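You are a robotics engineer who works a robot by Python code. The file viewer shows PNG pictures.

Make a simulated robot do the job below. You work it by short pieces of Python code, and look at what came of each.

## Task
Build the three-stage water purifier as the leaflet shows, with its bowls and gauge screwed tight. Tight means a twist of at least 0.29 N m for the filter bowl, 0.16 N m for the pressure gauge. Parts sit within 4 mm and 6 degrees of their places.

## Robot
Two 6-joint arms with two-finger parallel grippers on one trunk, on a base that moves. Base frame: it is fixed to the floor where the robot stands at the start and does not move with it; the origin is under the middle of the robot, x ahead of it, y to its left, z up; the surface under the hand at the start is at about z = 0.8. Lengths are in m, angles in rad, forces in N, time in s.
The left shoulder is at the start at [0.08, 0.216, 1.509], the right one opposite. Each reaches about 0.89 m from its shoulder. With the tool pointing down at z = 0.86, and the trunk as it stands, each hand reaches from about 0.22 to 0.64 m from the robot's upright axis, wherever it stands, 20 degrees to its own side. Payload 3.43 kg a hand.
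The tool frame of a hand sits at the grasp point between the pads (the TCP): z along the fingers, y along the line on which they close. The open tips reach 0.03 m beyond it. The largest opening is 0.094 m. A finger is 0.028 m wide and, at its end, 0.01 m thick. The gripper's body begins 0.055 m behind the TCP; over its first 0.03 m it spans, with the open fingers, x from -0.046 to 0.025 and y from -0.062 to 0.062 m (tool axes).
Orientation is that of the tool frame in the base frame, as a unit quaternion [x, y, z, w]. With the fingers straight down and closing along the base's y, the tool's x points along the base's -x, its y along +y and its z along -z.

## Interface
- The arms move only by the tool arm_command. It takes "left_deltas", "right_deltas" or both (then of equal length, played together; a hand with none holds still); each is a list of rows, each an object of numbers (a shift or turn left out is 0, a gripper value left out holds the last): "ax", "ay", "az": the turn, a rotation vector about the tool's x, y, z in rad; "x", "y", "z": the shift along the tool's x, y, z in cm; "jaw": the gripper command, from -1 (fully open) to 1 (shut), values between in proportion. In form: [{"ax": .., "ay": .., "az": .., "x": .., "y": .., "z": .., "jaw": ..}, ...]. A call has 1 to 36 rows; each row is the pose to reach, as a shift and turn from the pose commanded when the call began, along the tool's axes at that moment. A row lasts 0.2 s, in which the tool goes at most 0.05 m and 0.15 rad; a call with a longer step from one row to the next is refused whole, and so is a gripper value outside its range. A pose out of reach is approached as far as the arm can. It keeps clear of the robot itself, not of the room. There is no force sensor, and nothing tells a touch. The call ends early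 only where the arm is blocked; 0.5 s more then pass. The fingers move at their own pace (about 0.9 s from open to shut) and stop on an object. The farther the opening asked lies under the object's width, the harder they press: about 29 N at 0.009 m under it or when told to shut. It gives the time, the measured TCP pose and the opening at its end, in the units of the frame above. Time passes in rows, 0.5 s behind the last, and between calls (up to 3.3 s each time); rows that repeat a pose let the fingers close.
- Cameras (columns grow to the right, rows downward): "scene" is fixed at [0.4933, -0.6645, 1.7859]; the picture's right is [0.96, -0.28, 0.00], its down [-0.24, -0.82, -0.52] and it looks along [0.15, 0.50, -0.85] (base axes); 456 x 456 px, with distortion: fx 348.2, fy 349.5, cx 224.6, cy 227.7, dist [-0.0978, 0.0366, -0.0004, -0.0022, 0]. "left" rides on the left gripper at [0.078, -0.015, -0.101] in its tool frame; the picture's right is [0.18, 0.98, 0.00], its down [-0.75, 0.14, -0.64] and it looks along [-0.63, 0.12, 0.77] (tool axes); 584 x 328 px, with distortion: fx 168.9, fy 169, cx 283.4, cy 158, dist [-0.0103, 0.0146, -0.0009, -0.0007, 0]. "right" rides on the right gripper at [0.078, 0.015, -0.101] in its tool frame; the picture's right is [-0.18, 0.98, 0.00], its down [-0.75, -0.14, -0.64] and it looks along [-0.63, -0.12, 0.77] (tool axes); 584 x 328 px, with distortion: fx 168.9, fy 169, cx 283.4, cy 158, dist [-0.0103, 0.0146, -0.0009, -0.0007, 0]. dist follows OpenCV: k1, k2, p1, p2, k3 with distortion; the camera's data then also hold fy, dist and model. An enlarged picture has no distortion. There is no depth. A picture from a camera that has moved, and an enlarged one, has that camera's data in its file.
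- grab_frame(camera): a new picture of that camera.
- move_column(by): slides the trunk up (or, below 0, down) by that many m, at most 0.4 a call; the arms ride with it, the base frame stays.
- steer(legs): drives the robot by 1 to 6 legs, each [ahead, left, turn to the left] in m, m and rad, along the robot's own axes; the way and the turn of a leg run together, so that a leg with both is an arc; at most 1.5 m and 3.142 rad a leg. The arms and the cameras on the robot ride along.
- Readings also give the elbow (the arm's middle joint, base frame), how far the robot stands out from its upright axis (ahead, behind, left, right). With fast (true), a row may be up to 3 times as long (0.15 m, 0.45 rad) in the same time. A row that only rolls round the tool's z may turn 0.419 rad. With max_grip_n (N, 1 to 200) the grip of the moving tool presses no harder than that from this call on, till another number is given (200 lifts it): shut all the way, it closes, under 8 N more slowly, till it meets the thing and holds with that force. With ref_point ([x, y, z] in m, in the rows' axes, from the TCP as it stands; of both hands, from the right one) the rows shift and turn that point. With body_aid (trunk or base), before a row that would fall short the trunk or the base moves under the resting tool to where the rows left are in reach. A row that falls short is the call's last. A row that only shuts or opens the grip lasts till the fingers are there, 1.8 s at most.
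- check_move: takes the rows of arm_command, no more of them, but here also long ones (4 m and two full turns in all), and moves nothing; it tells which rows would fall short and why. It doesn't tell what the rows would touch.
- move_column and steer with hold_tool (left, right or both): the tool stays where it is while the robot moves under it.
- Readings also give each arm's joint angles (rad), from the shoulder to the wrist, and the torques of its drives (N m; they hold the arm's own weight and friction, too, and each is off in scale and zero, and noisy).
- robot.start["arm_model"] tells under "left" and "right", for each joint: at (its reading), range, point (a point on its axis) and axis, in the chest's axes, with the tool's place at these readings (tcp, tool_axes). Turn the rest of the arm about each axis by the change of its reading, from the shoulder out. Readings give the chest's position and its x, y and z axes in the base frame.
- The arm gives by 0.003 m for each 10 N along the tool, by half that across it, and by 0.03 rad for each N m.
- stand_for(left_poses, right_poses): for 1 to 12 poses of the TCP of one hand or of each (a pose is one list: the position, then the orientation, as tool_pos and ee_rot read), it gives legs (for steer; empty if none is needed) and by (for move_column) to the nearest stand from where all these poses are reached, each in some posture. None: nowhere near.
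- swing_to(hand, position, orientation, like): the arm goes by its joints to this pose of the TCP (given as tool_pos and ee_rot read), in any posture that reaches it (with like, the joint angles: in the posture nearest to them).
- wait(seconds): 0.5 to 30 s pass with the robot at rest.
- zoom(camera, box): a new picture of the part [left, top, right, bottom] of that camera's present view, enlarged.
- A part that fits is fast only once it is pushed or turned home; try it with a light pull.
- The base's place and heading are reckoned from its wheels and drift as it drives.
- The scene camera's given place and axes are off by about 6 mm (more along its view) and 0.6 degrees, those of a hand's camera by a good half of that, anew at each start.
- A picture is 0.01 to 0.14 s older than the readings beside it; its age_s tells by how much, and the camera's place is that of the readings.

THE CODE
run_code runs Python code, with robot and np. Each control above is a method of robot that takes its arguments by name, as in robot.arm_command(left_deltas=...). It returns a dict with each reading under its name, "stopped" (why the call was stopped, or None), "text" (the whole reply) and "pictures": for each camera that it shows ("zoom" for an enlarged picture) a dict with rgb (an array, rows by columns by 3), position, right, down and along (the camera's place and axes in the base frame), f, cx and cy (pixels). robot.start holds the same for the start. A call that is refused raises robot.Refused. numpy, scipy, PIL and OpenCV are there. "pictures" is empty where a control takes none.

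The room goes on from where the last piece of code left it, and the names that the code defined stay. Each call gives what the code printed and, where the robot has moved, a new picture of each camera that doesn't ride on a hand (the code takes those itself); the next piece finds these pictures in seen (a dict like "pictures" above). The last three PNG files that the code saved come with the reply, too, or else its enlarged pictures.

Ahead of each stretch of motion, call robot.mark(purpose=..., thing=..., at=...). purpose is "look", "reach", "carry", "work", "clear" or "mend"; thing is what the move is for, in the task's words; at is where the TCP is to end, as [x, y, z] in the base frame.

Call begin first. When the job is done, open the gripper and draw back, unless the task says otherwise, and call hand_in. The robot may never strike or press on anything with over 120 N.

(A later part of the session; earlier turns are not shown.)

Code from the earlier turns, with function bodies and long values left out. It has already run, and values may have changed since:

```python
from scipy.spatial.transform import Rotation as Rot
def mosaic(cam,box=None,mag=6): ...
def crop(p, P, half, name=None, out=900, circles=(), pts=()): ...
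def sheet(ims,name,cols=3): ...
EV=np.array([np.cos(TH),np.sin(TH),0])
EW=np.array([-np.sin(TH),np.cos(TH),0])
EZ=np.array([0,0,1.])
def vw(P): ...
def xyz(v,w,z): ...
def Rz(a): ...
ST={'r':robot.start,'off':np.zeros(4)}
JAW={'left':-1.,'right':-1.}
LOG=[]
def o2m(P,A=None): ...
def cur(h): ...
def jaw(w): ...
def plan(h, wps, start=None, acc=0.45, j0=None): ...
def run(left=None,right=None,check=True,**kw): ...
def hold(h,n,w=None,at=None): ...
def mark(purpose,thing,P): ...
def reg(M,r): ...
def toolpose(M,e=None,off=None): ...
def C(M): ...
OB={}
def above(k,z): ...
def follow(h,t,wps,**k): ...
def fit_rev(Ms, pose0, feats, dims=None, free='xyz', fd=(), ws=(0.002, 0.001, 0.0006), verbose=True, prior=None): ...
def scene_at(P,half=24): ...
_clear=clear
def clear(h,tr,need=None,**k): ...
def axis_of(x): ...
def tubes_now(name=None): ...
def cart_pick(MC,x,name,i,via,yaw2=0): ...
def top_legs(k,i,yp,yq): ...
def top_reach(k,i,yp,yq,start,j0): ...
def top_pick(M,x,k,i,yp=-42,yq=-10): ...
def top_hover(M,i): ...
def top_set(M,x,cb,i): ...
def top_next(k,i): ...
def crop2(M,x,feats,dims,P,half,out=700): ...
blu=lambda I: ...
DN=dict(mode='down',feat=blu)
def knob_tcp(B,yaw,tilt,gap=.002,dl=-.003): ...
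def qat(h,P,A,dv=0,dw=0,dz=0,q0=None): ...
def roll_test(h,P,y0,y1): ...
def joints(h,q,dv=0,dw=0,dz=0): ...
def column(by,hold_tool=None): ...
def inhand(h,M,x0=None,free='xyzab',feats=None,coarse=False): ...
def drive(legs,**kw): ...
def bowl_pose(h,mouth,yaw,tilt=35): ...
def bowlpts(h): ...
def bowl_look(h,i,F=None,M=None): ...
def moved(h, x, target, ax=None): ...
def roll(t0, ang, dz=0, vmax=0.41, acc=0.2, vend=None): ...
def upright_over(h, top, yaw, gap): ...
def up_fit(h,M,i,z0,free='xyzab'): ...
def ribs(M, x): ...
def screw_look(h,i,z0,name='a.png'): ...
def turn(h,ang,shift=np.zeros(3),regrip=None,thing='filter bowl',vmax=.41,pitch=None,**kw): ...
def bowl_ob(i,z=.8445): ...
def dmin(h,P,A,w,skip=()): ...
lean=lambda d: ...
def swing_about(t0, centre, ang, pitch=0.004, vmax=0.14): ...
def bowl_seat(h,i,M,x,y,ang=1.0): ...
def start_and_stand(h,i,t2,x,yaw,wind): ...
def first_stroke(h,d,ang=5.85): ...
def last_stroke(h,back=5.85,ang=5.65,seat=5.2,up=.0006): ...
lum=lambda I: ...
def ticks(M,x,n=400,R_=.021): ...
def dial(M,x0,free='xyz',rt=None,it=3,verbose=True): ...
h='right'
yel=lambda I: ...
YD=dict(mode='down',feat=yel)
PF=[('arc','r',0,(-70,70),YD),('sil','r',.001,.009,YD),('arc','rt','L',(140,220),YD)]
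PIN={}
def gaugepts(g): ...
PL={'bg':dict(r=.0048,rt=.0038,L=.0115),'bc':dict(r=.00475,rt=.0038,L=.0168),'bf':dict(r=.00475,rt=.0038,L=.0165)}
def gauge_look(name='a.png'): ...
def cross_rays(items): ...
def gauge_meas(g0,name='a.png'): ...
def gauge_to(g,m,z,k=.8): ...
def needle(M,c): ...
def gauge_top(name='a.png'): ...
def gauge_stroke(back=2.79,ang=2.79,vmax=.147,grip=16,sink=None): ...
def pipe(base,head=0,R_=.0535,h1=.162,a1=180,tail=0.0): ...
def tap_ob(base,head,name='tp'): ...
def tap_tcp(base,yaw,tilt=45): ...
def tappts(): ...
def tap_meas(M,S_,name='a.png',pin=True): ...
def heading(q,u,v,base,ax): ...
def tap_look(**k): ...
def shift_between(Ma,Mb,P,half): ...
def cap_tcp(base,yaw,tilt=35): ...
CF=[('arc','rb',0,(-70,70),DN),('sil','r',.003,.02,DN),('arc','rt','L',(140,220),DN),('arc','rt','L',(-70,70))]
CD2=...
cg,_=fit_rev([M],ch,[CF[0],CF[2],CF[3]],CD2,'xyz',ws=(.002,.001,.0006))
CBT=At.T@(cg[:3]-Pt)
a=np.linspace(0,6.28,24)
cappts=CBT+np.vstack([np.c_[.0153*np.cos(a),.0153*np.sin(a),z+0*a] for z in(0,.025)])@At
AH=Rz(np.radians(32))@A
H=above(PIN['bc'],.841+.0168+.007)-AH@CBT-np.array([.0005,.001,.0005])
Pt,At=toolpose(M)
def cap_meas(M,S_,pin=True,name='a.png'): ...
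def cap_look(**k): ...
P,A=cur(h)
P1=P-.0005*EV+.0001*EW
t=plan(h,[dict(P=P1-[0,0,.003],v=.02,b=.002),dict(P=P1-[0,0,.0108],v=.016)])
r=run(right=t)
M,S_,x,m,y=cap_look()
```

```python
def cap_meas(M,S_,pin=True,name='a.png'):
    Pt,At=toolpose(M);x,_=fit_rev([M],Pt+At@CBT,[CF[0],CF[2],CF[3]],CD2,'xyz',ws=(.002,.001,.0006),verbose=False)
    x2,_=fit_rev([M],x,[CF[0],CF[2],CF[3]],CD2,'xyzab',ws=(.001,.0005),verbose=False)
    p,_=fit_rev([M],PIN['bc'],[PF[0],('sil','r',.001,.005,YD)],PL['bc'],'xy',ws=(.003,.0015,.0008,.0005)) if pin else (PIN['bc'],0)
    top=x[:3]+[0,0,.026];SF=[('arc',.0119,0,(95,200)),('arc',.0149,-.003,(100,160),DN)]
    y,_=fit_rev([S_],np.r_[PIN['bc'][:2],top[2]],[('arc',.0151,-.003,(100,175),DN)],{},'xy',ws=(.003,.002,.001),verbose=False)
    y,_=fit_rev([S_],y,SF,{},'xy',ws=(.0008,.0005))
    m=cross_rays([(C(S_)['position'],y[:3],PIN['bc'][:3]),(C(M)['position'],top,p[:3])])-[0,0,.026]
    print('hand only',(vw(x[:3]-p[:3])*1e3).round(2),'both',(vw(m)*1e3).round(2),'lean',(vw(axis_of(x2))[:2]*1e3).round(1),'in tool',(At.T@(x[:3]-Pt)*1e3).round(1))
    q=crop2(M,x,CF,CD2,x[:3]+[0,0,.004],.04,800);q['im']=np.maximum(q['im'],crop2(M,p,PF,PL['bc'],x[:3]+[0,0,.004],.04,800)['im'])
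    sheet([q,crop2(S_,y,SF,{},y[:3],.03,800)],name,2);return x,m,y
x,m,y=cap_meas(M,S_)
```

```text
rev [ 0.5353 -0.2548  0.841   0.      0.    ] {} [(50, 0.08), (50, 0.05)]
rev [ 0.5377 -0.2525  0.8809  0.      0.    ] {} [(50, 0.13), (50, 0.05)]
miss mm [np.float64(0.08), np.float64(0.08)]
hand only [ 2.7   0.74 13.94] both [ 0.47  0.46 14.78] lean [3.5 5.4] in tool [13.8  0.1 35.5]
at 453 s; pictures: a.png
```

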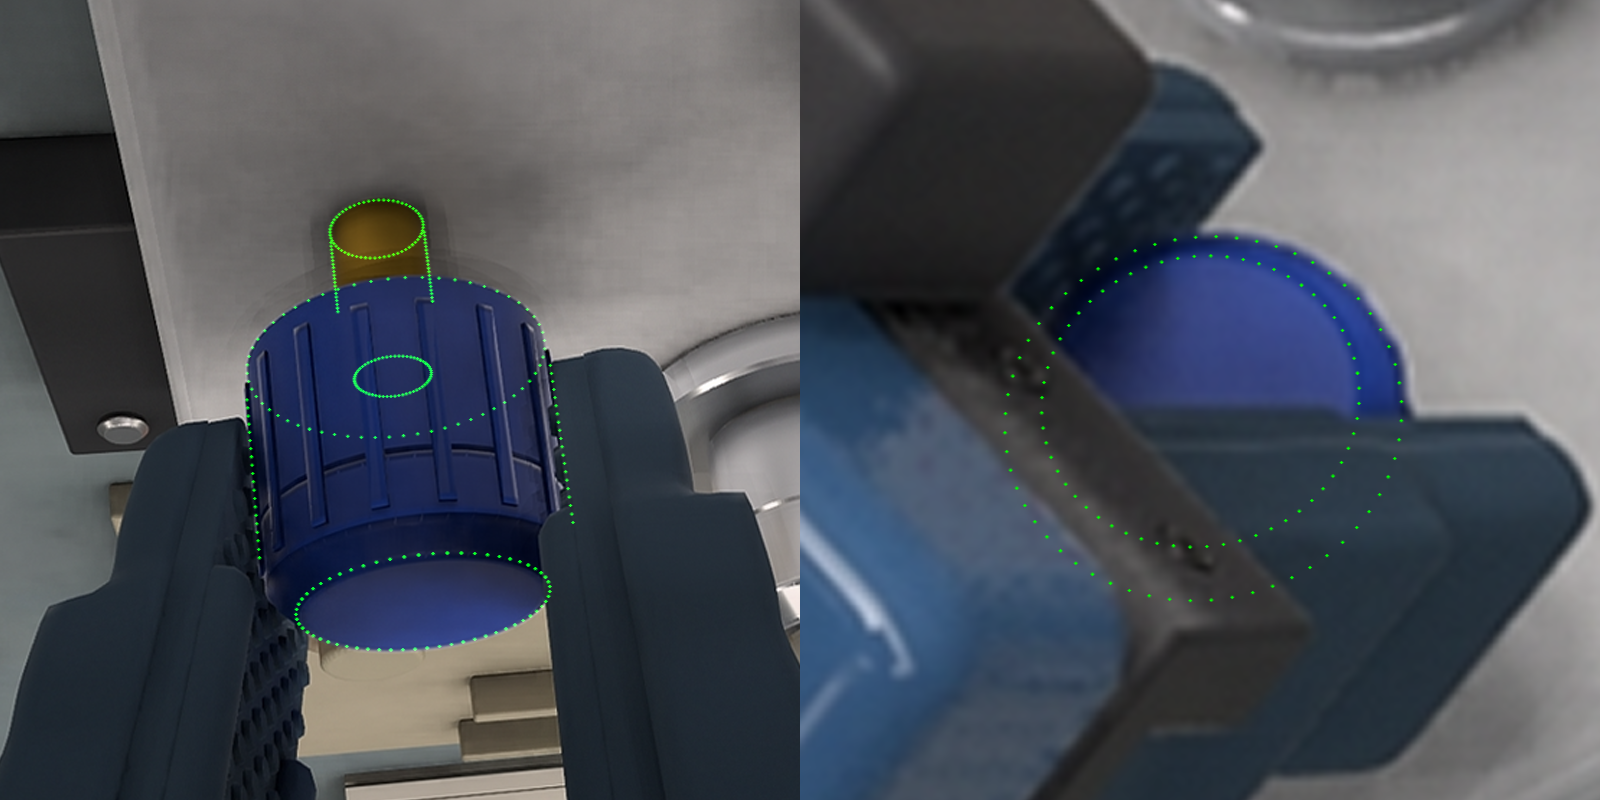

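```python
import inspect
M,S_,x,m,y=cap_look()
P,A=cur('right');print(vw(P),A.round(3))
print({k:(v if not hasattr(v,'shape') else v) for k,v in ST['r'].items() if k not in('pictures','text')})
```

```text
rev [ 0.5353 -0.2548  0.841   0.      0.    ] {} [(50, 0.07), (50, 0.05)]
rev [ 0.5378 -0.2525  0.8809  0.      0.    ] {} [(50, 0.13), (50, 0.05)]
miss mm [np.float64(0.09), np.float64(0.09)]
hand only [ 2.7   0.75 13.94] both [ 0.48  0.46 14.77] lean [3.7 7.7] in tool [13.8  0.1 35.5]
[ 0.4571 -0.3703  0.8903] [[-0.742 -0.422  0.52 ]
 [-0.346  0.906  0.242]
 [-0.574  0.    -0.819]]
{'stopped': None, 't': 453.0, 'left_tool_pos': [0.3939, 0.2873, 0.977], 'left_ee_rot': [0.855, 0.472, 0.208, 0.06], 'left_gripper_width': 0.0576, 'left_joint angles': [0.25, 0.026, 0.0, 2.114, 0.11, -1.716, -2.574], 'left_joint torques': [0.52, 11.19, 0.19, 5.85, 0.1, 0.56, -0.05], 'left_elbow': [0.0568, 0.1367, 1.0199], 'right_tool_pos': [0.5311, -0.2556, 0.8931], 'right_ee_rot': [-0.211, 0.931, 0.065, 0.29], 'right_gripper_width': 0.0287, 'right_joint angles': [0.229, -0.115, 0.0, 1.927, 0.255, -1.264, -0.45], 'right_joint torques': [-1.17, 5.36, 0.37, 7.26, 0.19, 0.36, -0.08], 'right_elbow': [0.1061, -0.307, 1.0188], "right joints allow a turn about the tool's z of": [3.316, -2.443], 'trunk travel left (down, up)': [-0.717, 0.123], 'robot x, y, heading': [-0.0088, -0.1211, 0.232], 'stands out': [0.536, 0.384, 0.388, 0.361], 'chest position': [-0.0131, -0.1149, 1.3849], 'chest axes': [[0.9732, 0.2298, 0.0], [-0.2298, 0.9732, -0.0001], [0.0, 0.0001, 1.0]]}
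at 453 s; pictures: a.png
```

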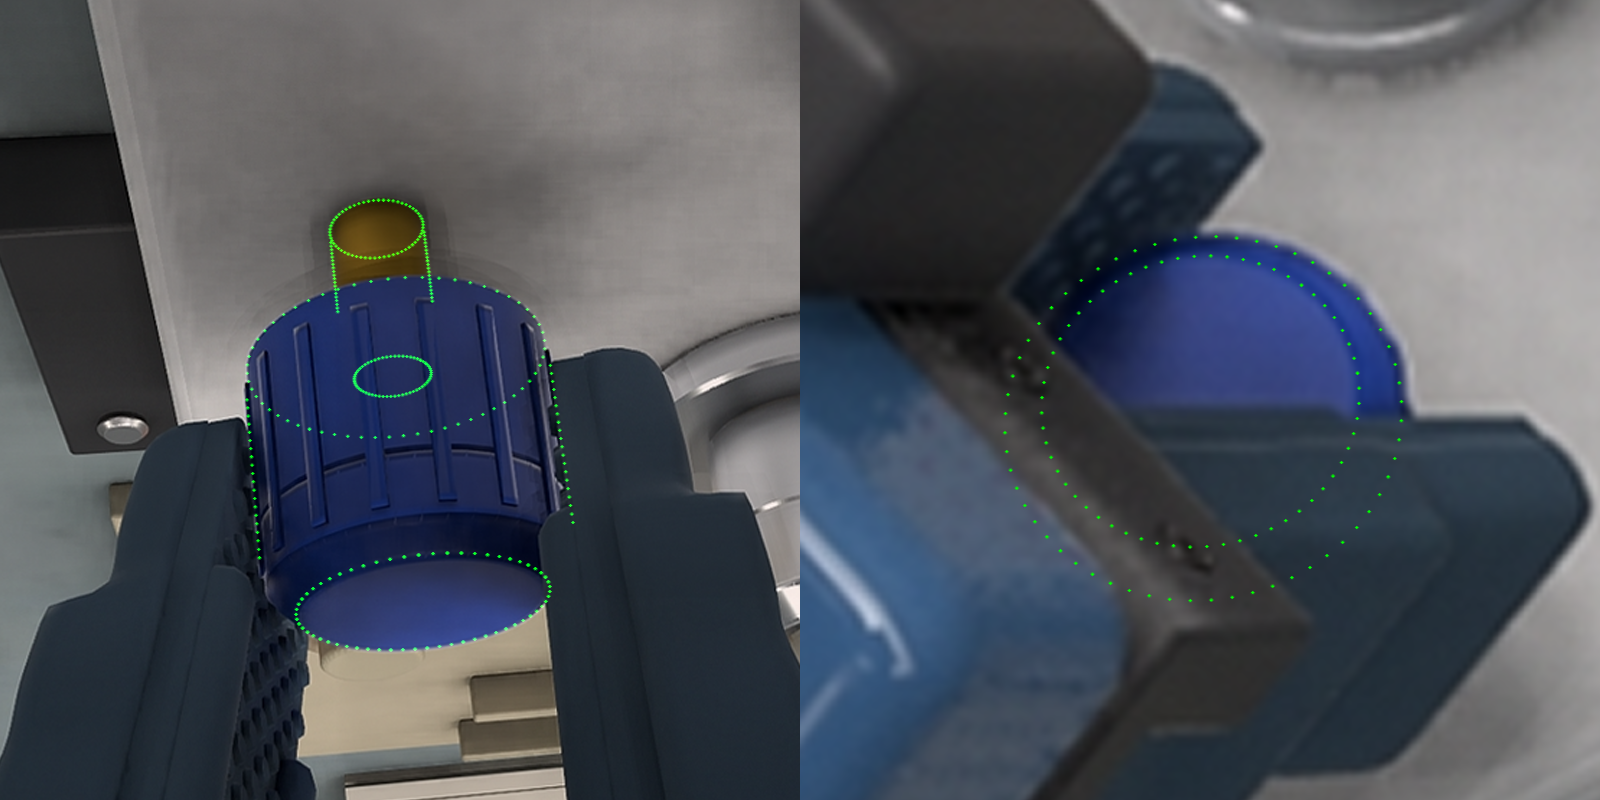

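```python
for r,c,off in LOG[-16:]:
    Pm,Am=o2m(np.array(r['right_tool_pos']),Rot.from_quat(r['right_ee_rot']).as_matrix())
    Pc,Ac=o2m(*c['right'])
    print(r['t'],'cmd',(vw(Pc)*1e3).round(1),'read-cmd',(vw(Pm-Pc)*1e3).round(1),'rot',(vw(Rot.from_matrix(Am@Ac.T).as_rotvec())*1e3).round(1),r['right_gripper_width'],r['right_joint torques'])
```

```text
425.5 cmd [ 421.5 -309.3  878.8] read-cmd [ 1.4 -0.5  1.2] rot [-4.4  0.2 11.1] 0.041 [-0.91, 4.22, 0.38, 7.25, 0.11, 0.02, 0.35]
426.0 cmd [ 421.5 -309.3  878.8] read-cmd [ 1.4 -0.5  1.2] rot [-4.4  0.2 11.1] 0.041 [-0.76, 4.09, 0.3, 7.26, 0.14, 0.06, 0.39]
429.3 cmd [ 548.9 -539.8 1010.7] read-cmd [2.6 1.1 1.1] rot [-6.6  4.4  7.5] 0.0438 [-1.02, 13.18, 0.42, 9.36, 0.69, 0.44, 0.01]
431.3 cmd [ 548.9 -539.8  890.7] read-cmd [1.8 0.1 2.3] rot [-7.7  5.1  4.5] 0.0438 [-1.04, 13.75, 0.35, 8.71, 0.82, 0.42, -0.08]
433.8 cmd [ 587.4 -526.3  845.4] read-cmd [0.4 1.  1.8] rot [-7.   3.4  5. ] 0.0213 [-0.78, 13.77, 0.35, 8.46, 0.59, 0.29, -0.08]
437.1 cmd [ 495.3 -318.7  902.1] read-cmd [ 0.   1.  -0.8] rot [-7.4  3.6  4.2] 0.0213 [-0.65, 7.86, 0.46, 9.61, 0.77, 0.77, -0.09]
437.7 cmd [ 495.9 -321.1  897.3] read-cmd [ 0.9  1.2 -0.2] rot [-10.1   1.4   0.7] 0.0213 [-1.03, 7.85, 0.43, 9.92, 0.66, 0.74, -0.04]
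438.8 cmd [ 495.5 -321.1  889.3] read-cmd [0.8 1.4 0.7] rot [-6.4  1.8  2.2] 0.0213 [-0.71, 8.49, 0.41, 10.15, 0.61, 0.64, -0.08]
440.0 cmd [ 495.5 -321.1  876.6] read-cmd [1.1 1.7 2.6] rot [-7.7 -2.8  1.6] 0.0213 [-0.64, 5.86, 0.4, 7.48, 0.08, 0.17, -0.08]
440.9 cmd [ 495.5 -321.1  880.8] read-cmd [ 0.2  1.5 -0.9] rot [-5.5  3.8  4.9] 0.0213 [0.14, 8.8, 0.39, 10.13, 0.48, 0.65, -0.12]
441.7 cmd [ 495.5 -321.1  873.3] read-cmd [0.2 0.9 5.9] rot [-5.  -0.6  5. ] 0.0213 [-0.16, 5.05, 0.36, 5.44, -0.67, 0.22, 0.02]
442.6 cmd [ 495.5 -321.1  881.3] read-cmd [ 0.4  1.  -2. ] rot [-5.2  3.8  9.1] 0.0213 [-0.09, 10.87, 0.42, 12.69, 0.65, 1.16, 0.14]
446.3 cmd [ 621.7 -581.1  887.6] read-cmd [ 3.5 -1.9  1.2] rot [-2.3  5.6  3. ] 0.0501 [-1.37, 16.21, 0.39, 9.57, 0.04, 0.55, -0.01]
448.6 cmd [ 645.7 -590.   845.7] read-cmd [ 4.4 -0.1  0.7] rot [-3.4  4.   4.9] 0.0287 [-1.09, 18.6, 0.5, 8.72, 0.13, 0.59, -0.04]
452.0 cmd [ 457.6 -370.4  901.1] read-cmd [1.8 0.6 0.6] rot [-4.7  6.8  3.7] 0.0287 [-1.54, 6.53, 0.43, 9.48, 0.27, 0.57, 0.0]
453.0 cmd [ 457.1 -370.3  890.3] read-cmd [1.1 0.7 3.2] rot [-2.8  6.8  4.2] 0.0287 [-1.17, 5.36, 0.37, 7.26, 0.19, 0.36, -0.08]
at 453 s; pictures: none, as the robot has not moved
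```

```python
h='right';P,A=cur(h)
P1=P-.0008*EV-.0006*EW+.0015*EZ
P2=P1-.006*EZ
mark('carry','blue cap',P2)
t=[(P1,A,JAW[h])]
t+=follow(h,t,[dict(P=P2,A=A,v=.015)])
r=run(right=t)
M,S_,x,m,y=cap_look()
```

```text
t 454.2 stopped None chest [-0.0126, -0.115, 1.3848]
right vw [ 0.4563 -0.3709  0.8858] read-cmd [1.1 0.3 1.1] [-7.  1.  3.] fk-cmd [1.  0.9 0.9] [-5.  4.  2.] w 0.0287 
   q [0.23, -0.122, 0.0, 1.916, 0.257, -1.244, -0.456] tq [-1.56, 5.42, 0.38, 8.42, 0.39, 0.27, -0.06]
rev [ 0.5355 -0.2545  0.841   0.      0.    ] {} [(50, 0.04), (42, 0.27)]
rev [ 0.5368 -0.2534  0.8756  0.      0.    ] {} [(50, 0.14), (50, 0.03)]
miss mm [np.float64(0.23), np.float64(0.23)]
hand only [0.95 0.4  8.64] both [-0.62  0.05  9.15] lean [-0.3  0.1] in tool [13.9  0.2 35.4]
at 454 s; pictures: scene, a.png
```

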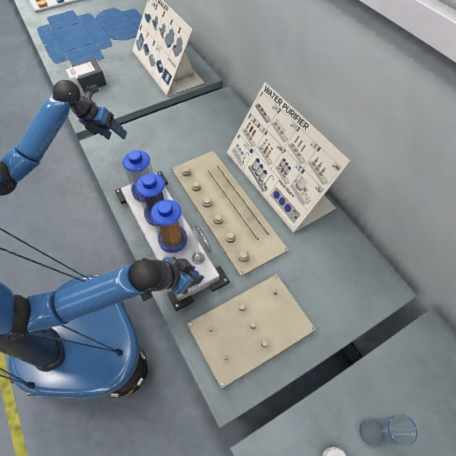

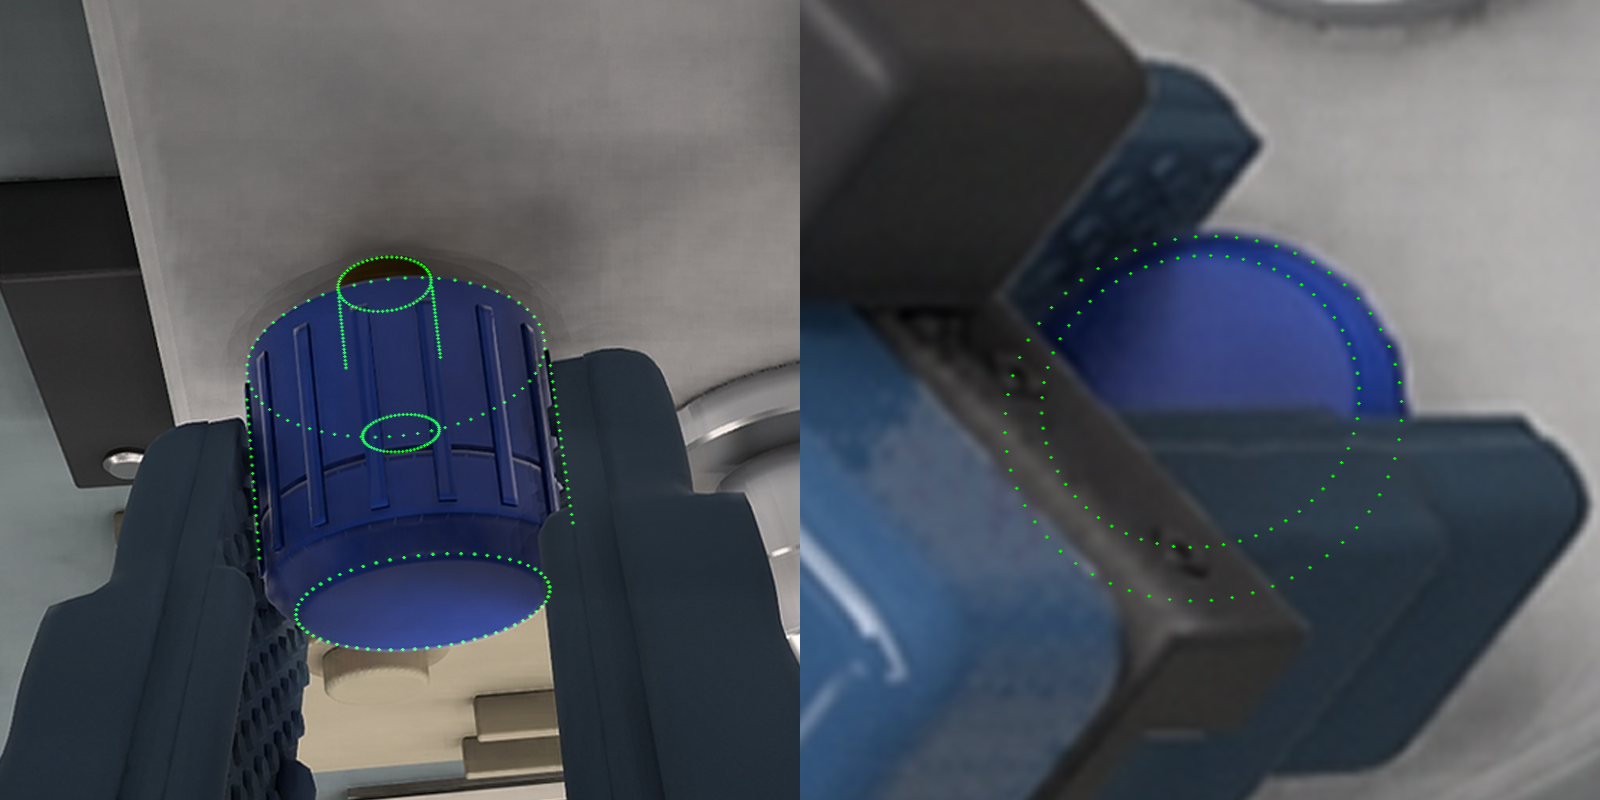

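```python
P,A=cur(h)
P2=P+.0003*EV;P2[2]=.8720
mark('work','blue cap',P2)
t=plan(h,[dict(P=P2,A=A,v=.02)])
r=run(right=t)
M,S_,x,m,y=cap_look(pin=False);Mpush=M;Spush=S_
```

```text
t 455.2 stopped None chest [-0.0141, -0.1146, 1.3856]
right vw [ 0.4566 -0.3709  0.872 ] read-cmd [1.2 1.7 6.5] [-2.  1.  2.] fk-cmd [2.  1.  7.1] [-2.  2.  2.] w 0.0287 
   q [0.232, -0.119, 0.0, 1.883, 0.264, -1.215, -0.466] tq [-1.13, 3.16, 0.4, 3.88, 0.1, -0.35, -0.14]
rev [ 0.5373 -0.2534  0.8663  0.      0.    ] {} [(50, 0.14), (50, 0.03)]
miss mm [np.float64(0.29), np.float64(0.29)]
hand only [ 0.97 -0.76 -0.67] both [-0.16 -0.61 -0.1 ] lean [-2.6 -1.3] in tool [13.9  0.1 35.4]
at 455 s; pictures: scene, a.png
```

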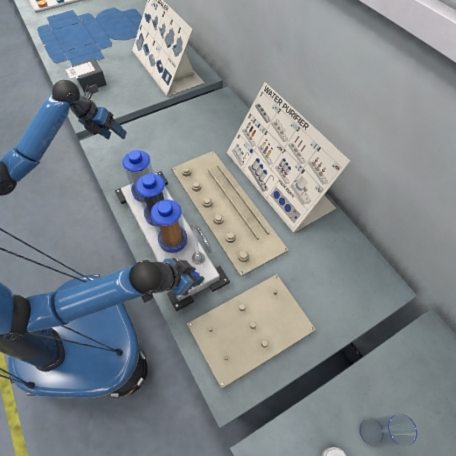

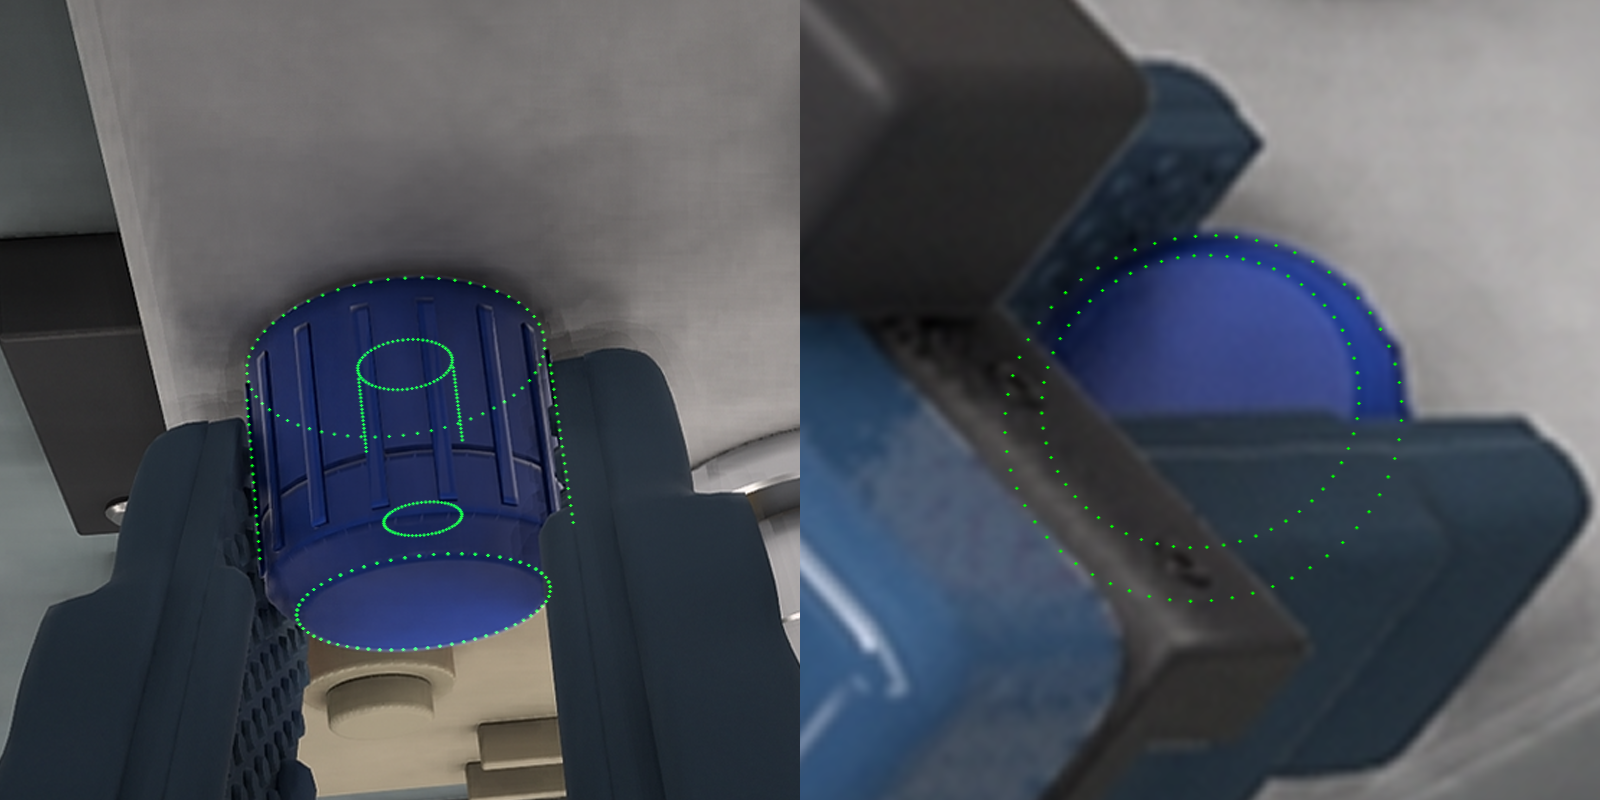

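```python
P,A=cur(h)
P2=P.copy();P2[2]=.8808
mark('work','blue cap',P2)
t=plan(h,[dict(P=P2,A=A,v=.03)])
r=run(right=t)
M,S_,x,m,y=cap_look(pin=False)
```

```text
t 455.9 stopped None chest [-0.0113, -0.1157, 1.3839]
right vw [ 0.4566 -0.3709  0.8808] read-cmd [ 1.3  1.8 -2.2] [-3.  4.  0.] fk-cmd [ 1.8  0.8 -2.7] [-2.  3.  3.] w 0.0287 
   q [0.23, -0.124, 0.0, 1.894, 0.262, -1.22, -0.463] tq [-1.89, 7.84, 0.41, 11.25, 0.67, 0.37, -0.02]
rev [ 0.5373 -0.2542  0.8682  0.      0.    ] {} [(50, 0.13), (50, 0.03)]
miss mm [np.float64(0.44), np.float64(0.44)]
hand only [-0.77  0.15  1.23] both [-0.14 -0.2   0.8 ] lean [-2.6  0.2] in tool [13.9  0.1 35.4]
at 456 s; pictures: scene, a.png
```

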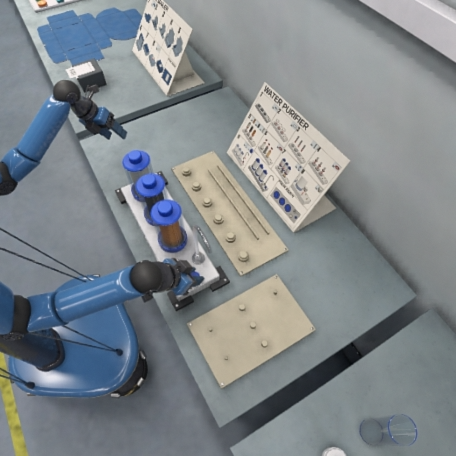

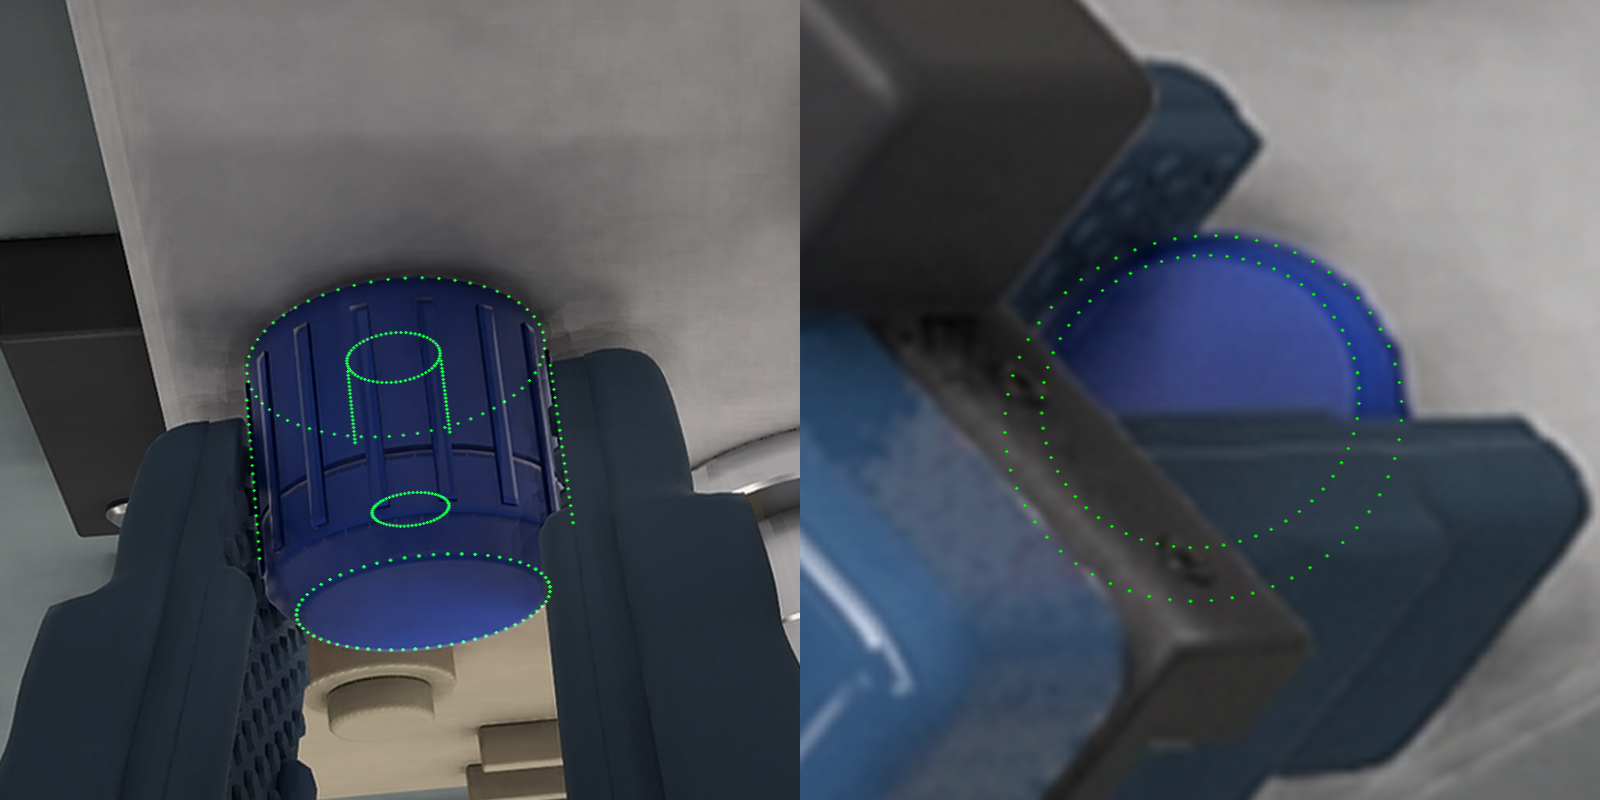

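```python
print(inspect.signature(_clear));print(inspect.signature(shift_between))
try: print('shift of the manifold edge in the hand picture',shift_between(Mpush,M,xyz(.462,-.413,.841),.012))
except Exception as e: print(e)
P,A=cur(h)
Pn=P.copy();Pn[2]=.8782
t1=[(Pn,A,JAW[h])]
t1+=hold(h,1,w=.040,at=t1[-1])
Pa=Pn-.045*A[:,2]
Pb=xyz(.37,-.45,.99)
t2=follow(h,t1,[dict(P=Pa,A=A,v=.12,w=.040,b=.02),dict(P=Pb,A=A,v=.2,w=.06)])
for p,a,j in t2: print(vw(p).round(4),round(j,2))
qs=clear(h,t1+t2,skip=('bc',),need=0)
print(OB['gaugeP'])
```

```text
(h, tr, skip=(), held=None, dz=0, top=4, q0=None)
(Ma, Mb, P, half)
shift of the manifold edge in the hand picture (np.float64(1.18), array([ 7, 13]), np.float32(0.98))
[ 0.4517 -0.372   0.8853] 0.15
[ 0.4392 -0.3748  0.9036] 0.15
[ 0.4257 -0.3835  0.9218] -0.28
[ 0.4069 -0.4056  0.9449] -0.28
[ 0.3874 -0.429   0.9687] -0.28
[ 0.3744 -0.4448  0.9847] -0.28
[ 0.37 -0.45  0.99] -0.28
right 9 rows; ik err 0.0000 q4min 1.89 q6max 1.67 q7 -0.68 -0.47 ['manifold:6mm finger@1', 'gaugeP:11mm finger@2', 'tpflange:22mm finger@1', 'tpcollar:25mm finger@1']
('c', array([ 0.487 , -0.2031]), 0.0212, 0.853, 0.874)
at 456 s; pictures: none, as the robot has not moved
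```

```python
print(Mpush.keys(), Mpush['rgb'].shape, Mpush['f'])
import cv2
a=Mpush['rgb'].astype(np.float32).mean(2);b=M['rgb'].astype(np.float32).mean(2)
from PIL import Image
Image.fromarray(np.hstack([Mpush['rgb'],np.dstack([a,b,b]).astype(np.uint8)])).save('d.png')
H,W=a.shape
for (y0,y1,x0,x1) in [(.2,.5,0.02,.25),(.45,.65,.75,.98),(.7,.95,.35,.6)]:
    sl=(slice(int(y0*H),int(y1*H)),slice(int(x0*W),int(x1*W)))
    print(cv2.phaseCorrelate(a[sl].copy(),b[sl].copy(),cv2.createHanningWindow(a[sl].shape[::-1],cv2.CV_32F)))
```

```text
dict_keys(['position', 'right', 'down', 'along', 'rgb', 'f', 'cx', 'cy', 'cam', 'r', 'fk', 'rd', 'cmd', 'stand', 'pa', 'key']) (932, 1022, 3) 1013.4000000000001
((-0.5416446617387436, 0.11370500891854363), 0.6826597681751958)
((-0.5084614635840552, -1.4288841781643384), 0.7701172441244125)
((0.06470123581809162, 0.7403299264618823), 0.8474573155244192)
at 456 s; pictures: none, as the robot has not moved
```

```python
mark('clear','blue cap',Pb)
r=run(right=t1+t2)
Sf=scene_at(xyz(.49,-.17,.90),85)
Image.fromarray(Sf['rgb']).save('f1.png')
Mf=mosaic('right',[60,0,520,260])
im=Image.fromarray(Mf['rgb']);im.thumbnail((1600,1000));im.save('f2.png')
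```

```text
t 458.4 stopped None chest [-0.0137, -0.1157, 1.3853]
right vw [ 0.37 -0.45  0.99] read-cmd [3.2 2.  0.3] [-1.  5.  1.] fk-cmd [1.4 0.6 1.1] [-3.  4.  2.] w 0.0596 
   q [0.604, -0.169, 0.0, 2.299, 0.429, -1.676, -0.67] tq [-1.31, 5.59, 0.44, 8.14, 0.41, 0.53, -0.06]
at 458 s; pictures: scene, f1.png, f2.png
```

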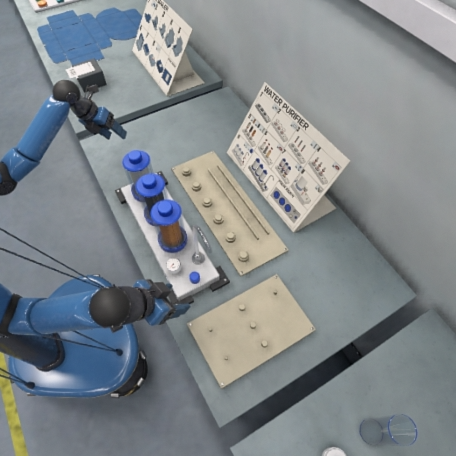

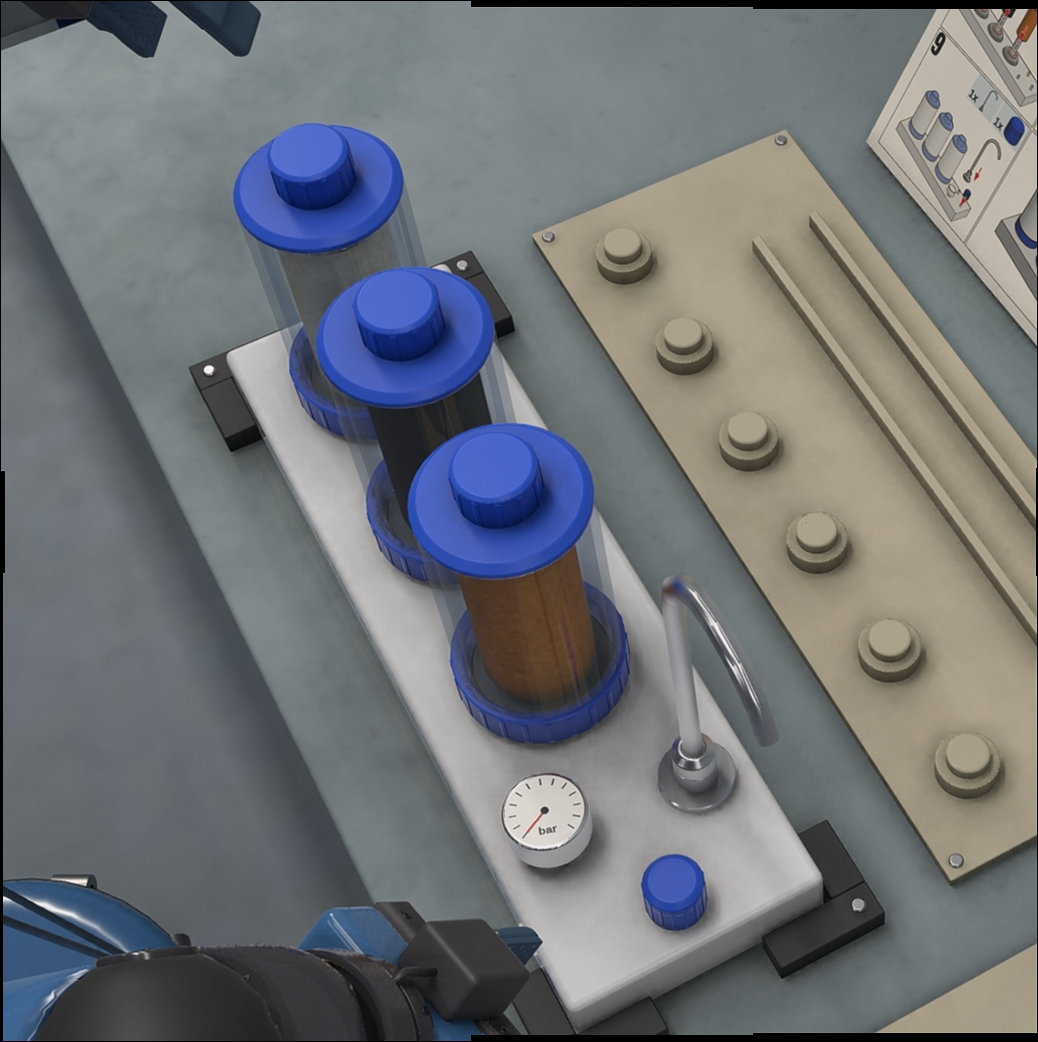

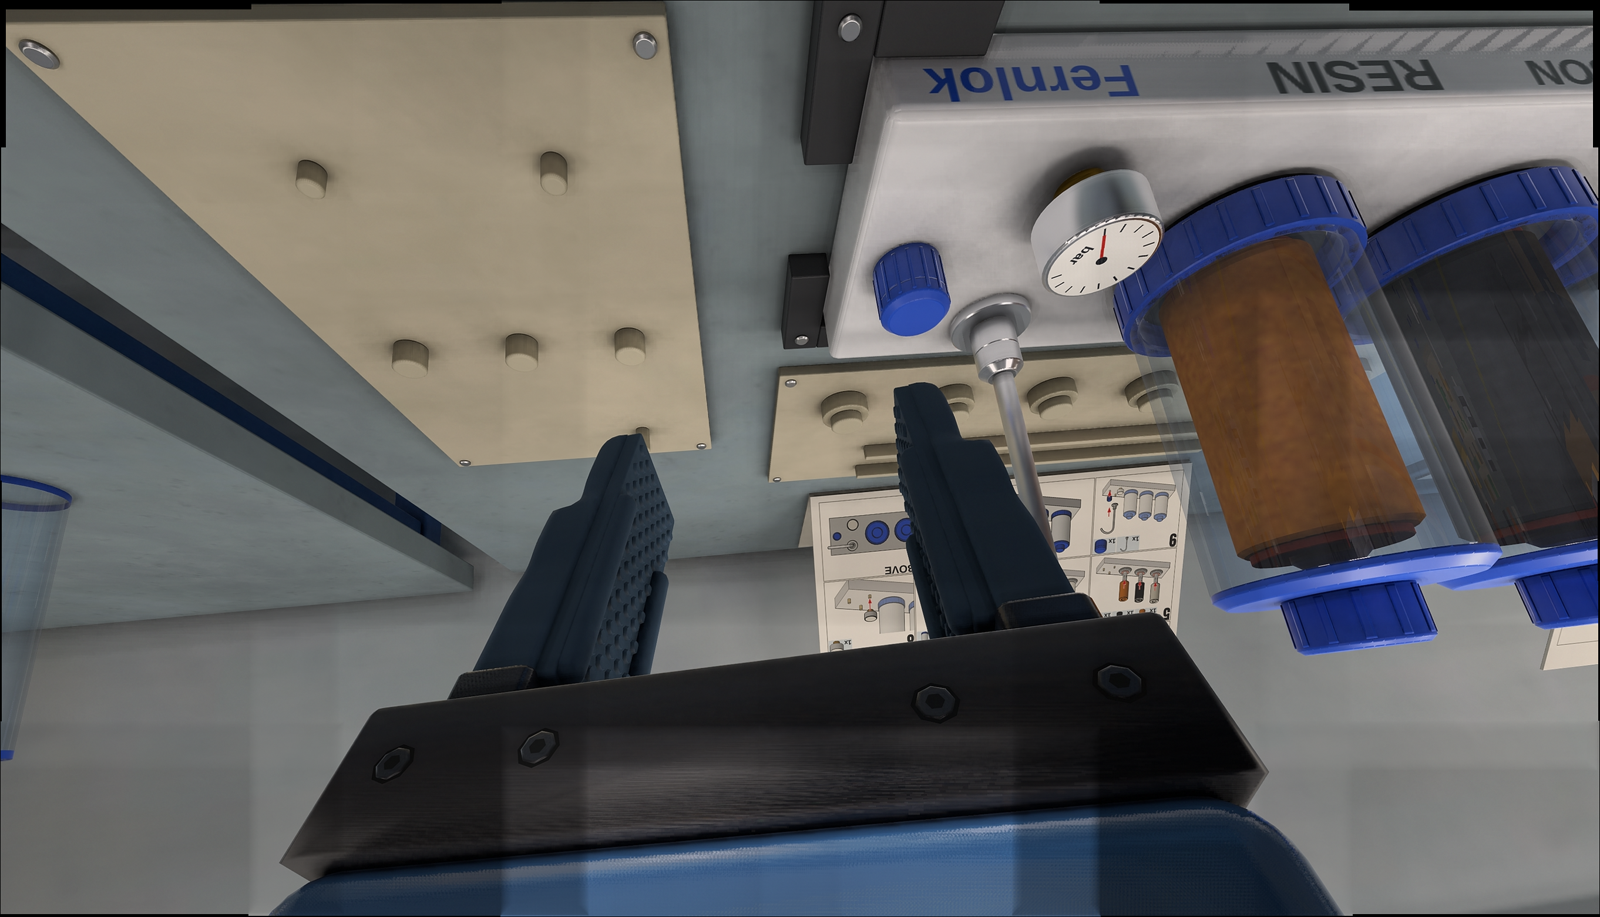

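```python
Sg=scene_at(xyz(.43,-.33,.87),30)
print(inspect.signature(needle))
try:
    print('needle',needle(Sg,np.r_[PIN['bg'][:2],.874]))
except Exception as e: print('needle err',e)
y,_=fit_rev([Sg],np.r_[PIN['bc'][:2],.867],[('arc',.0119,0,(0,360))],{},'xy',ws=(.002,.001,.0005))
print('cap top offset mm',(vw(y[:3]-PIN['bc'][:3])*1e3).round(1))
L=mosaic('scene',[225,80,352,232]);Image.fromarray(L['rgb']).save('g1.png')
Ml=mosaic('left',[100,0,560,260]);im=Image.fromarray(Ml['rgb']).rotate(180);im.thumbnail((1600,1000));im.save('g2.png')
Mr=mosaic('right',[295,20,520,200]);im=Image.fromarray(Mr['rgb']).rotate(180);im.save('g3.png')
```

```text
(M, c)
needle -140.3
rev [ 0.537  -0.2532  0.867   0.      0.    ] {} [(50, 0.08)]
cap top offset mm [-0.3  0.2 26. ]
at 458 s; pictures: g1.png, g2.png, g3.png
```

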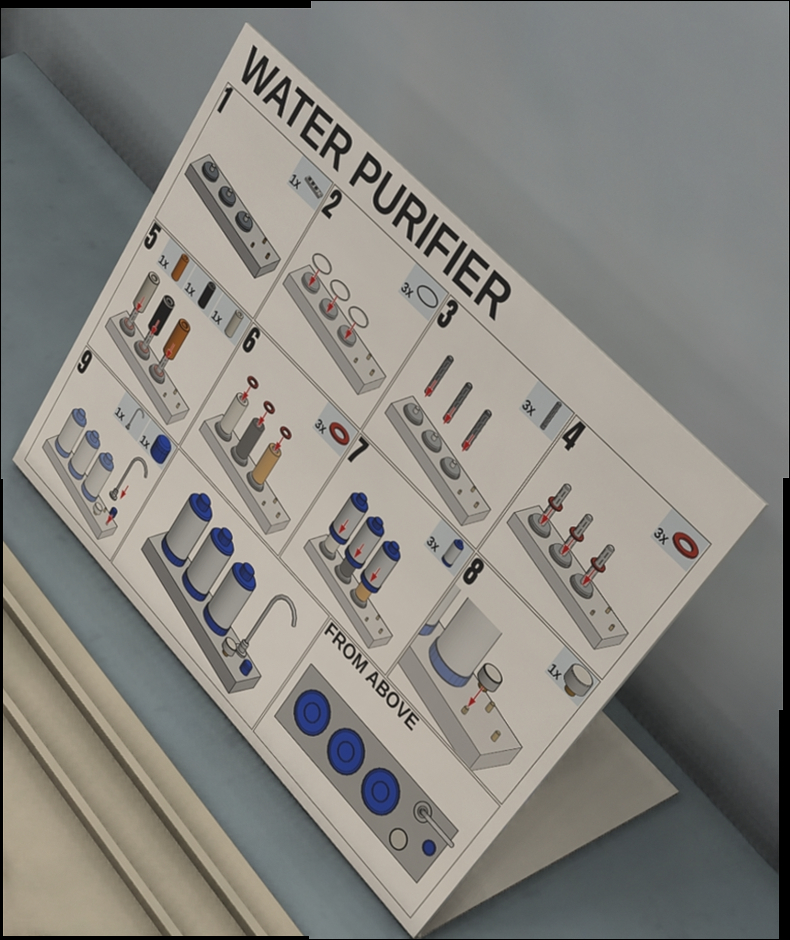

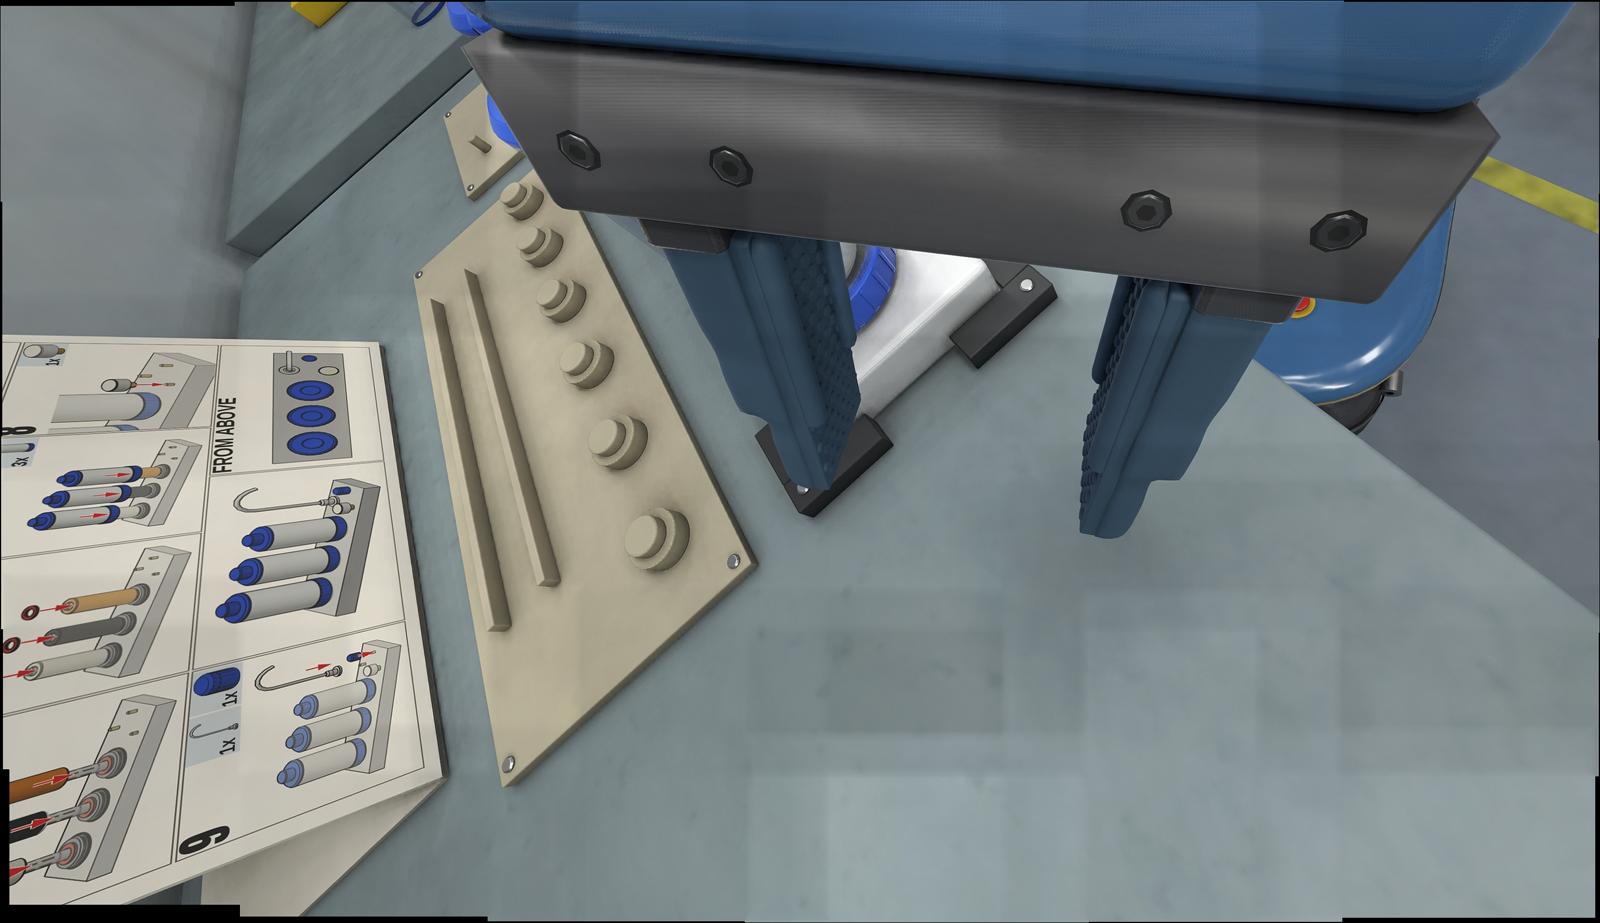

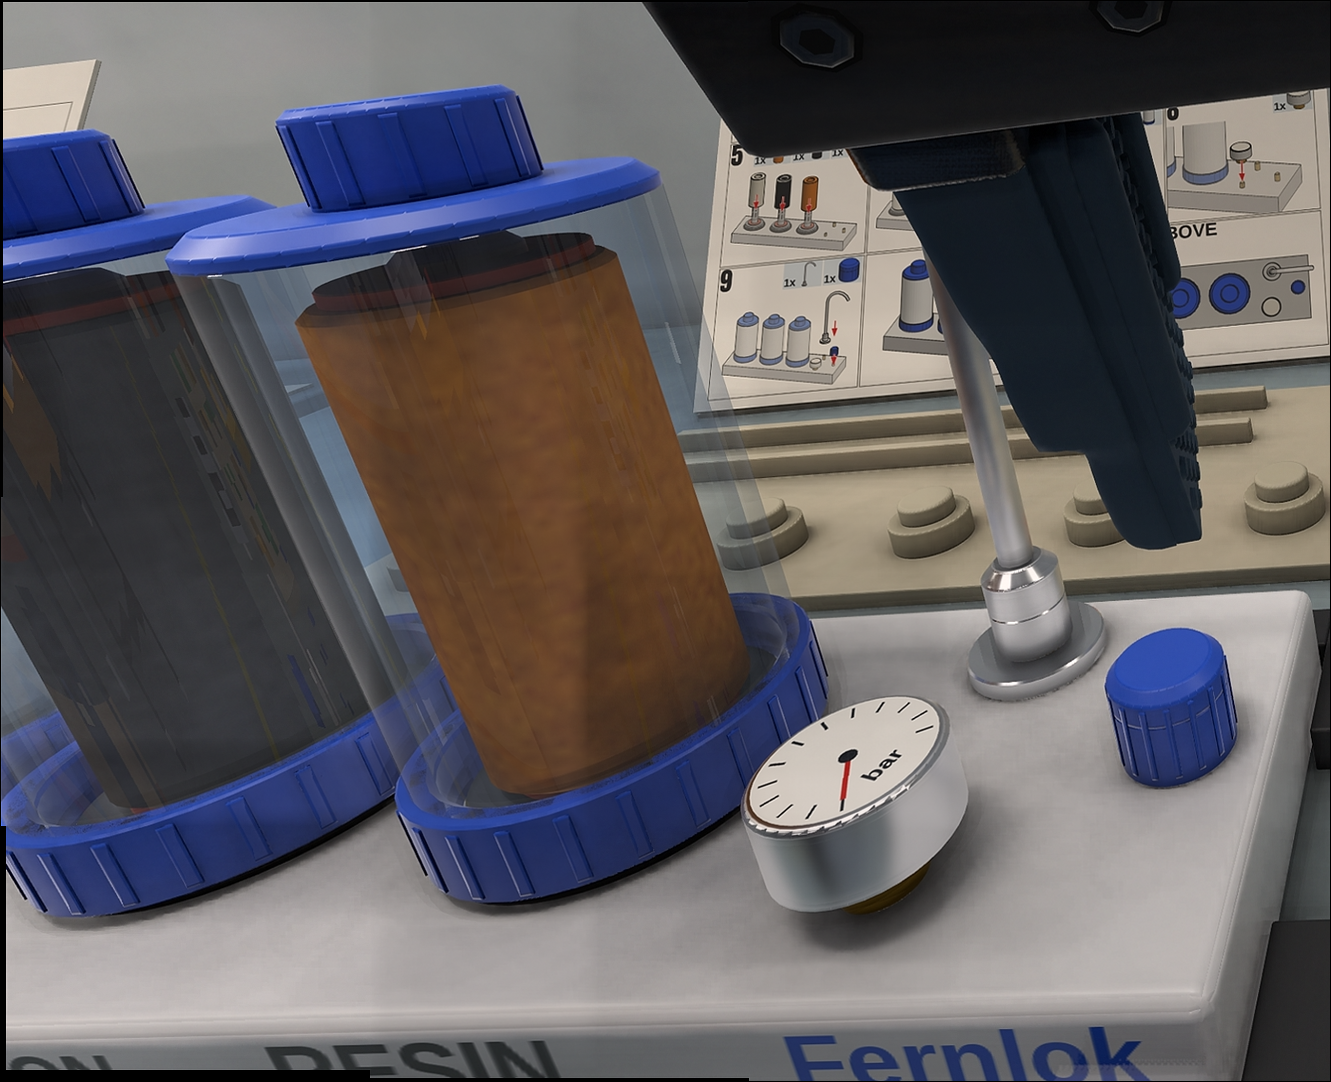

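Request:
hand_in()

```text
Handed in.
```

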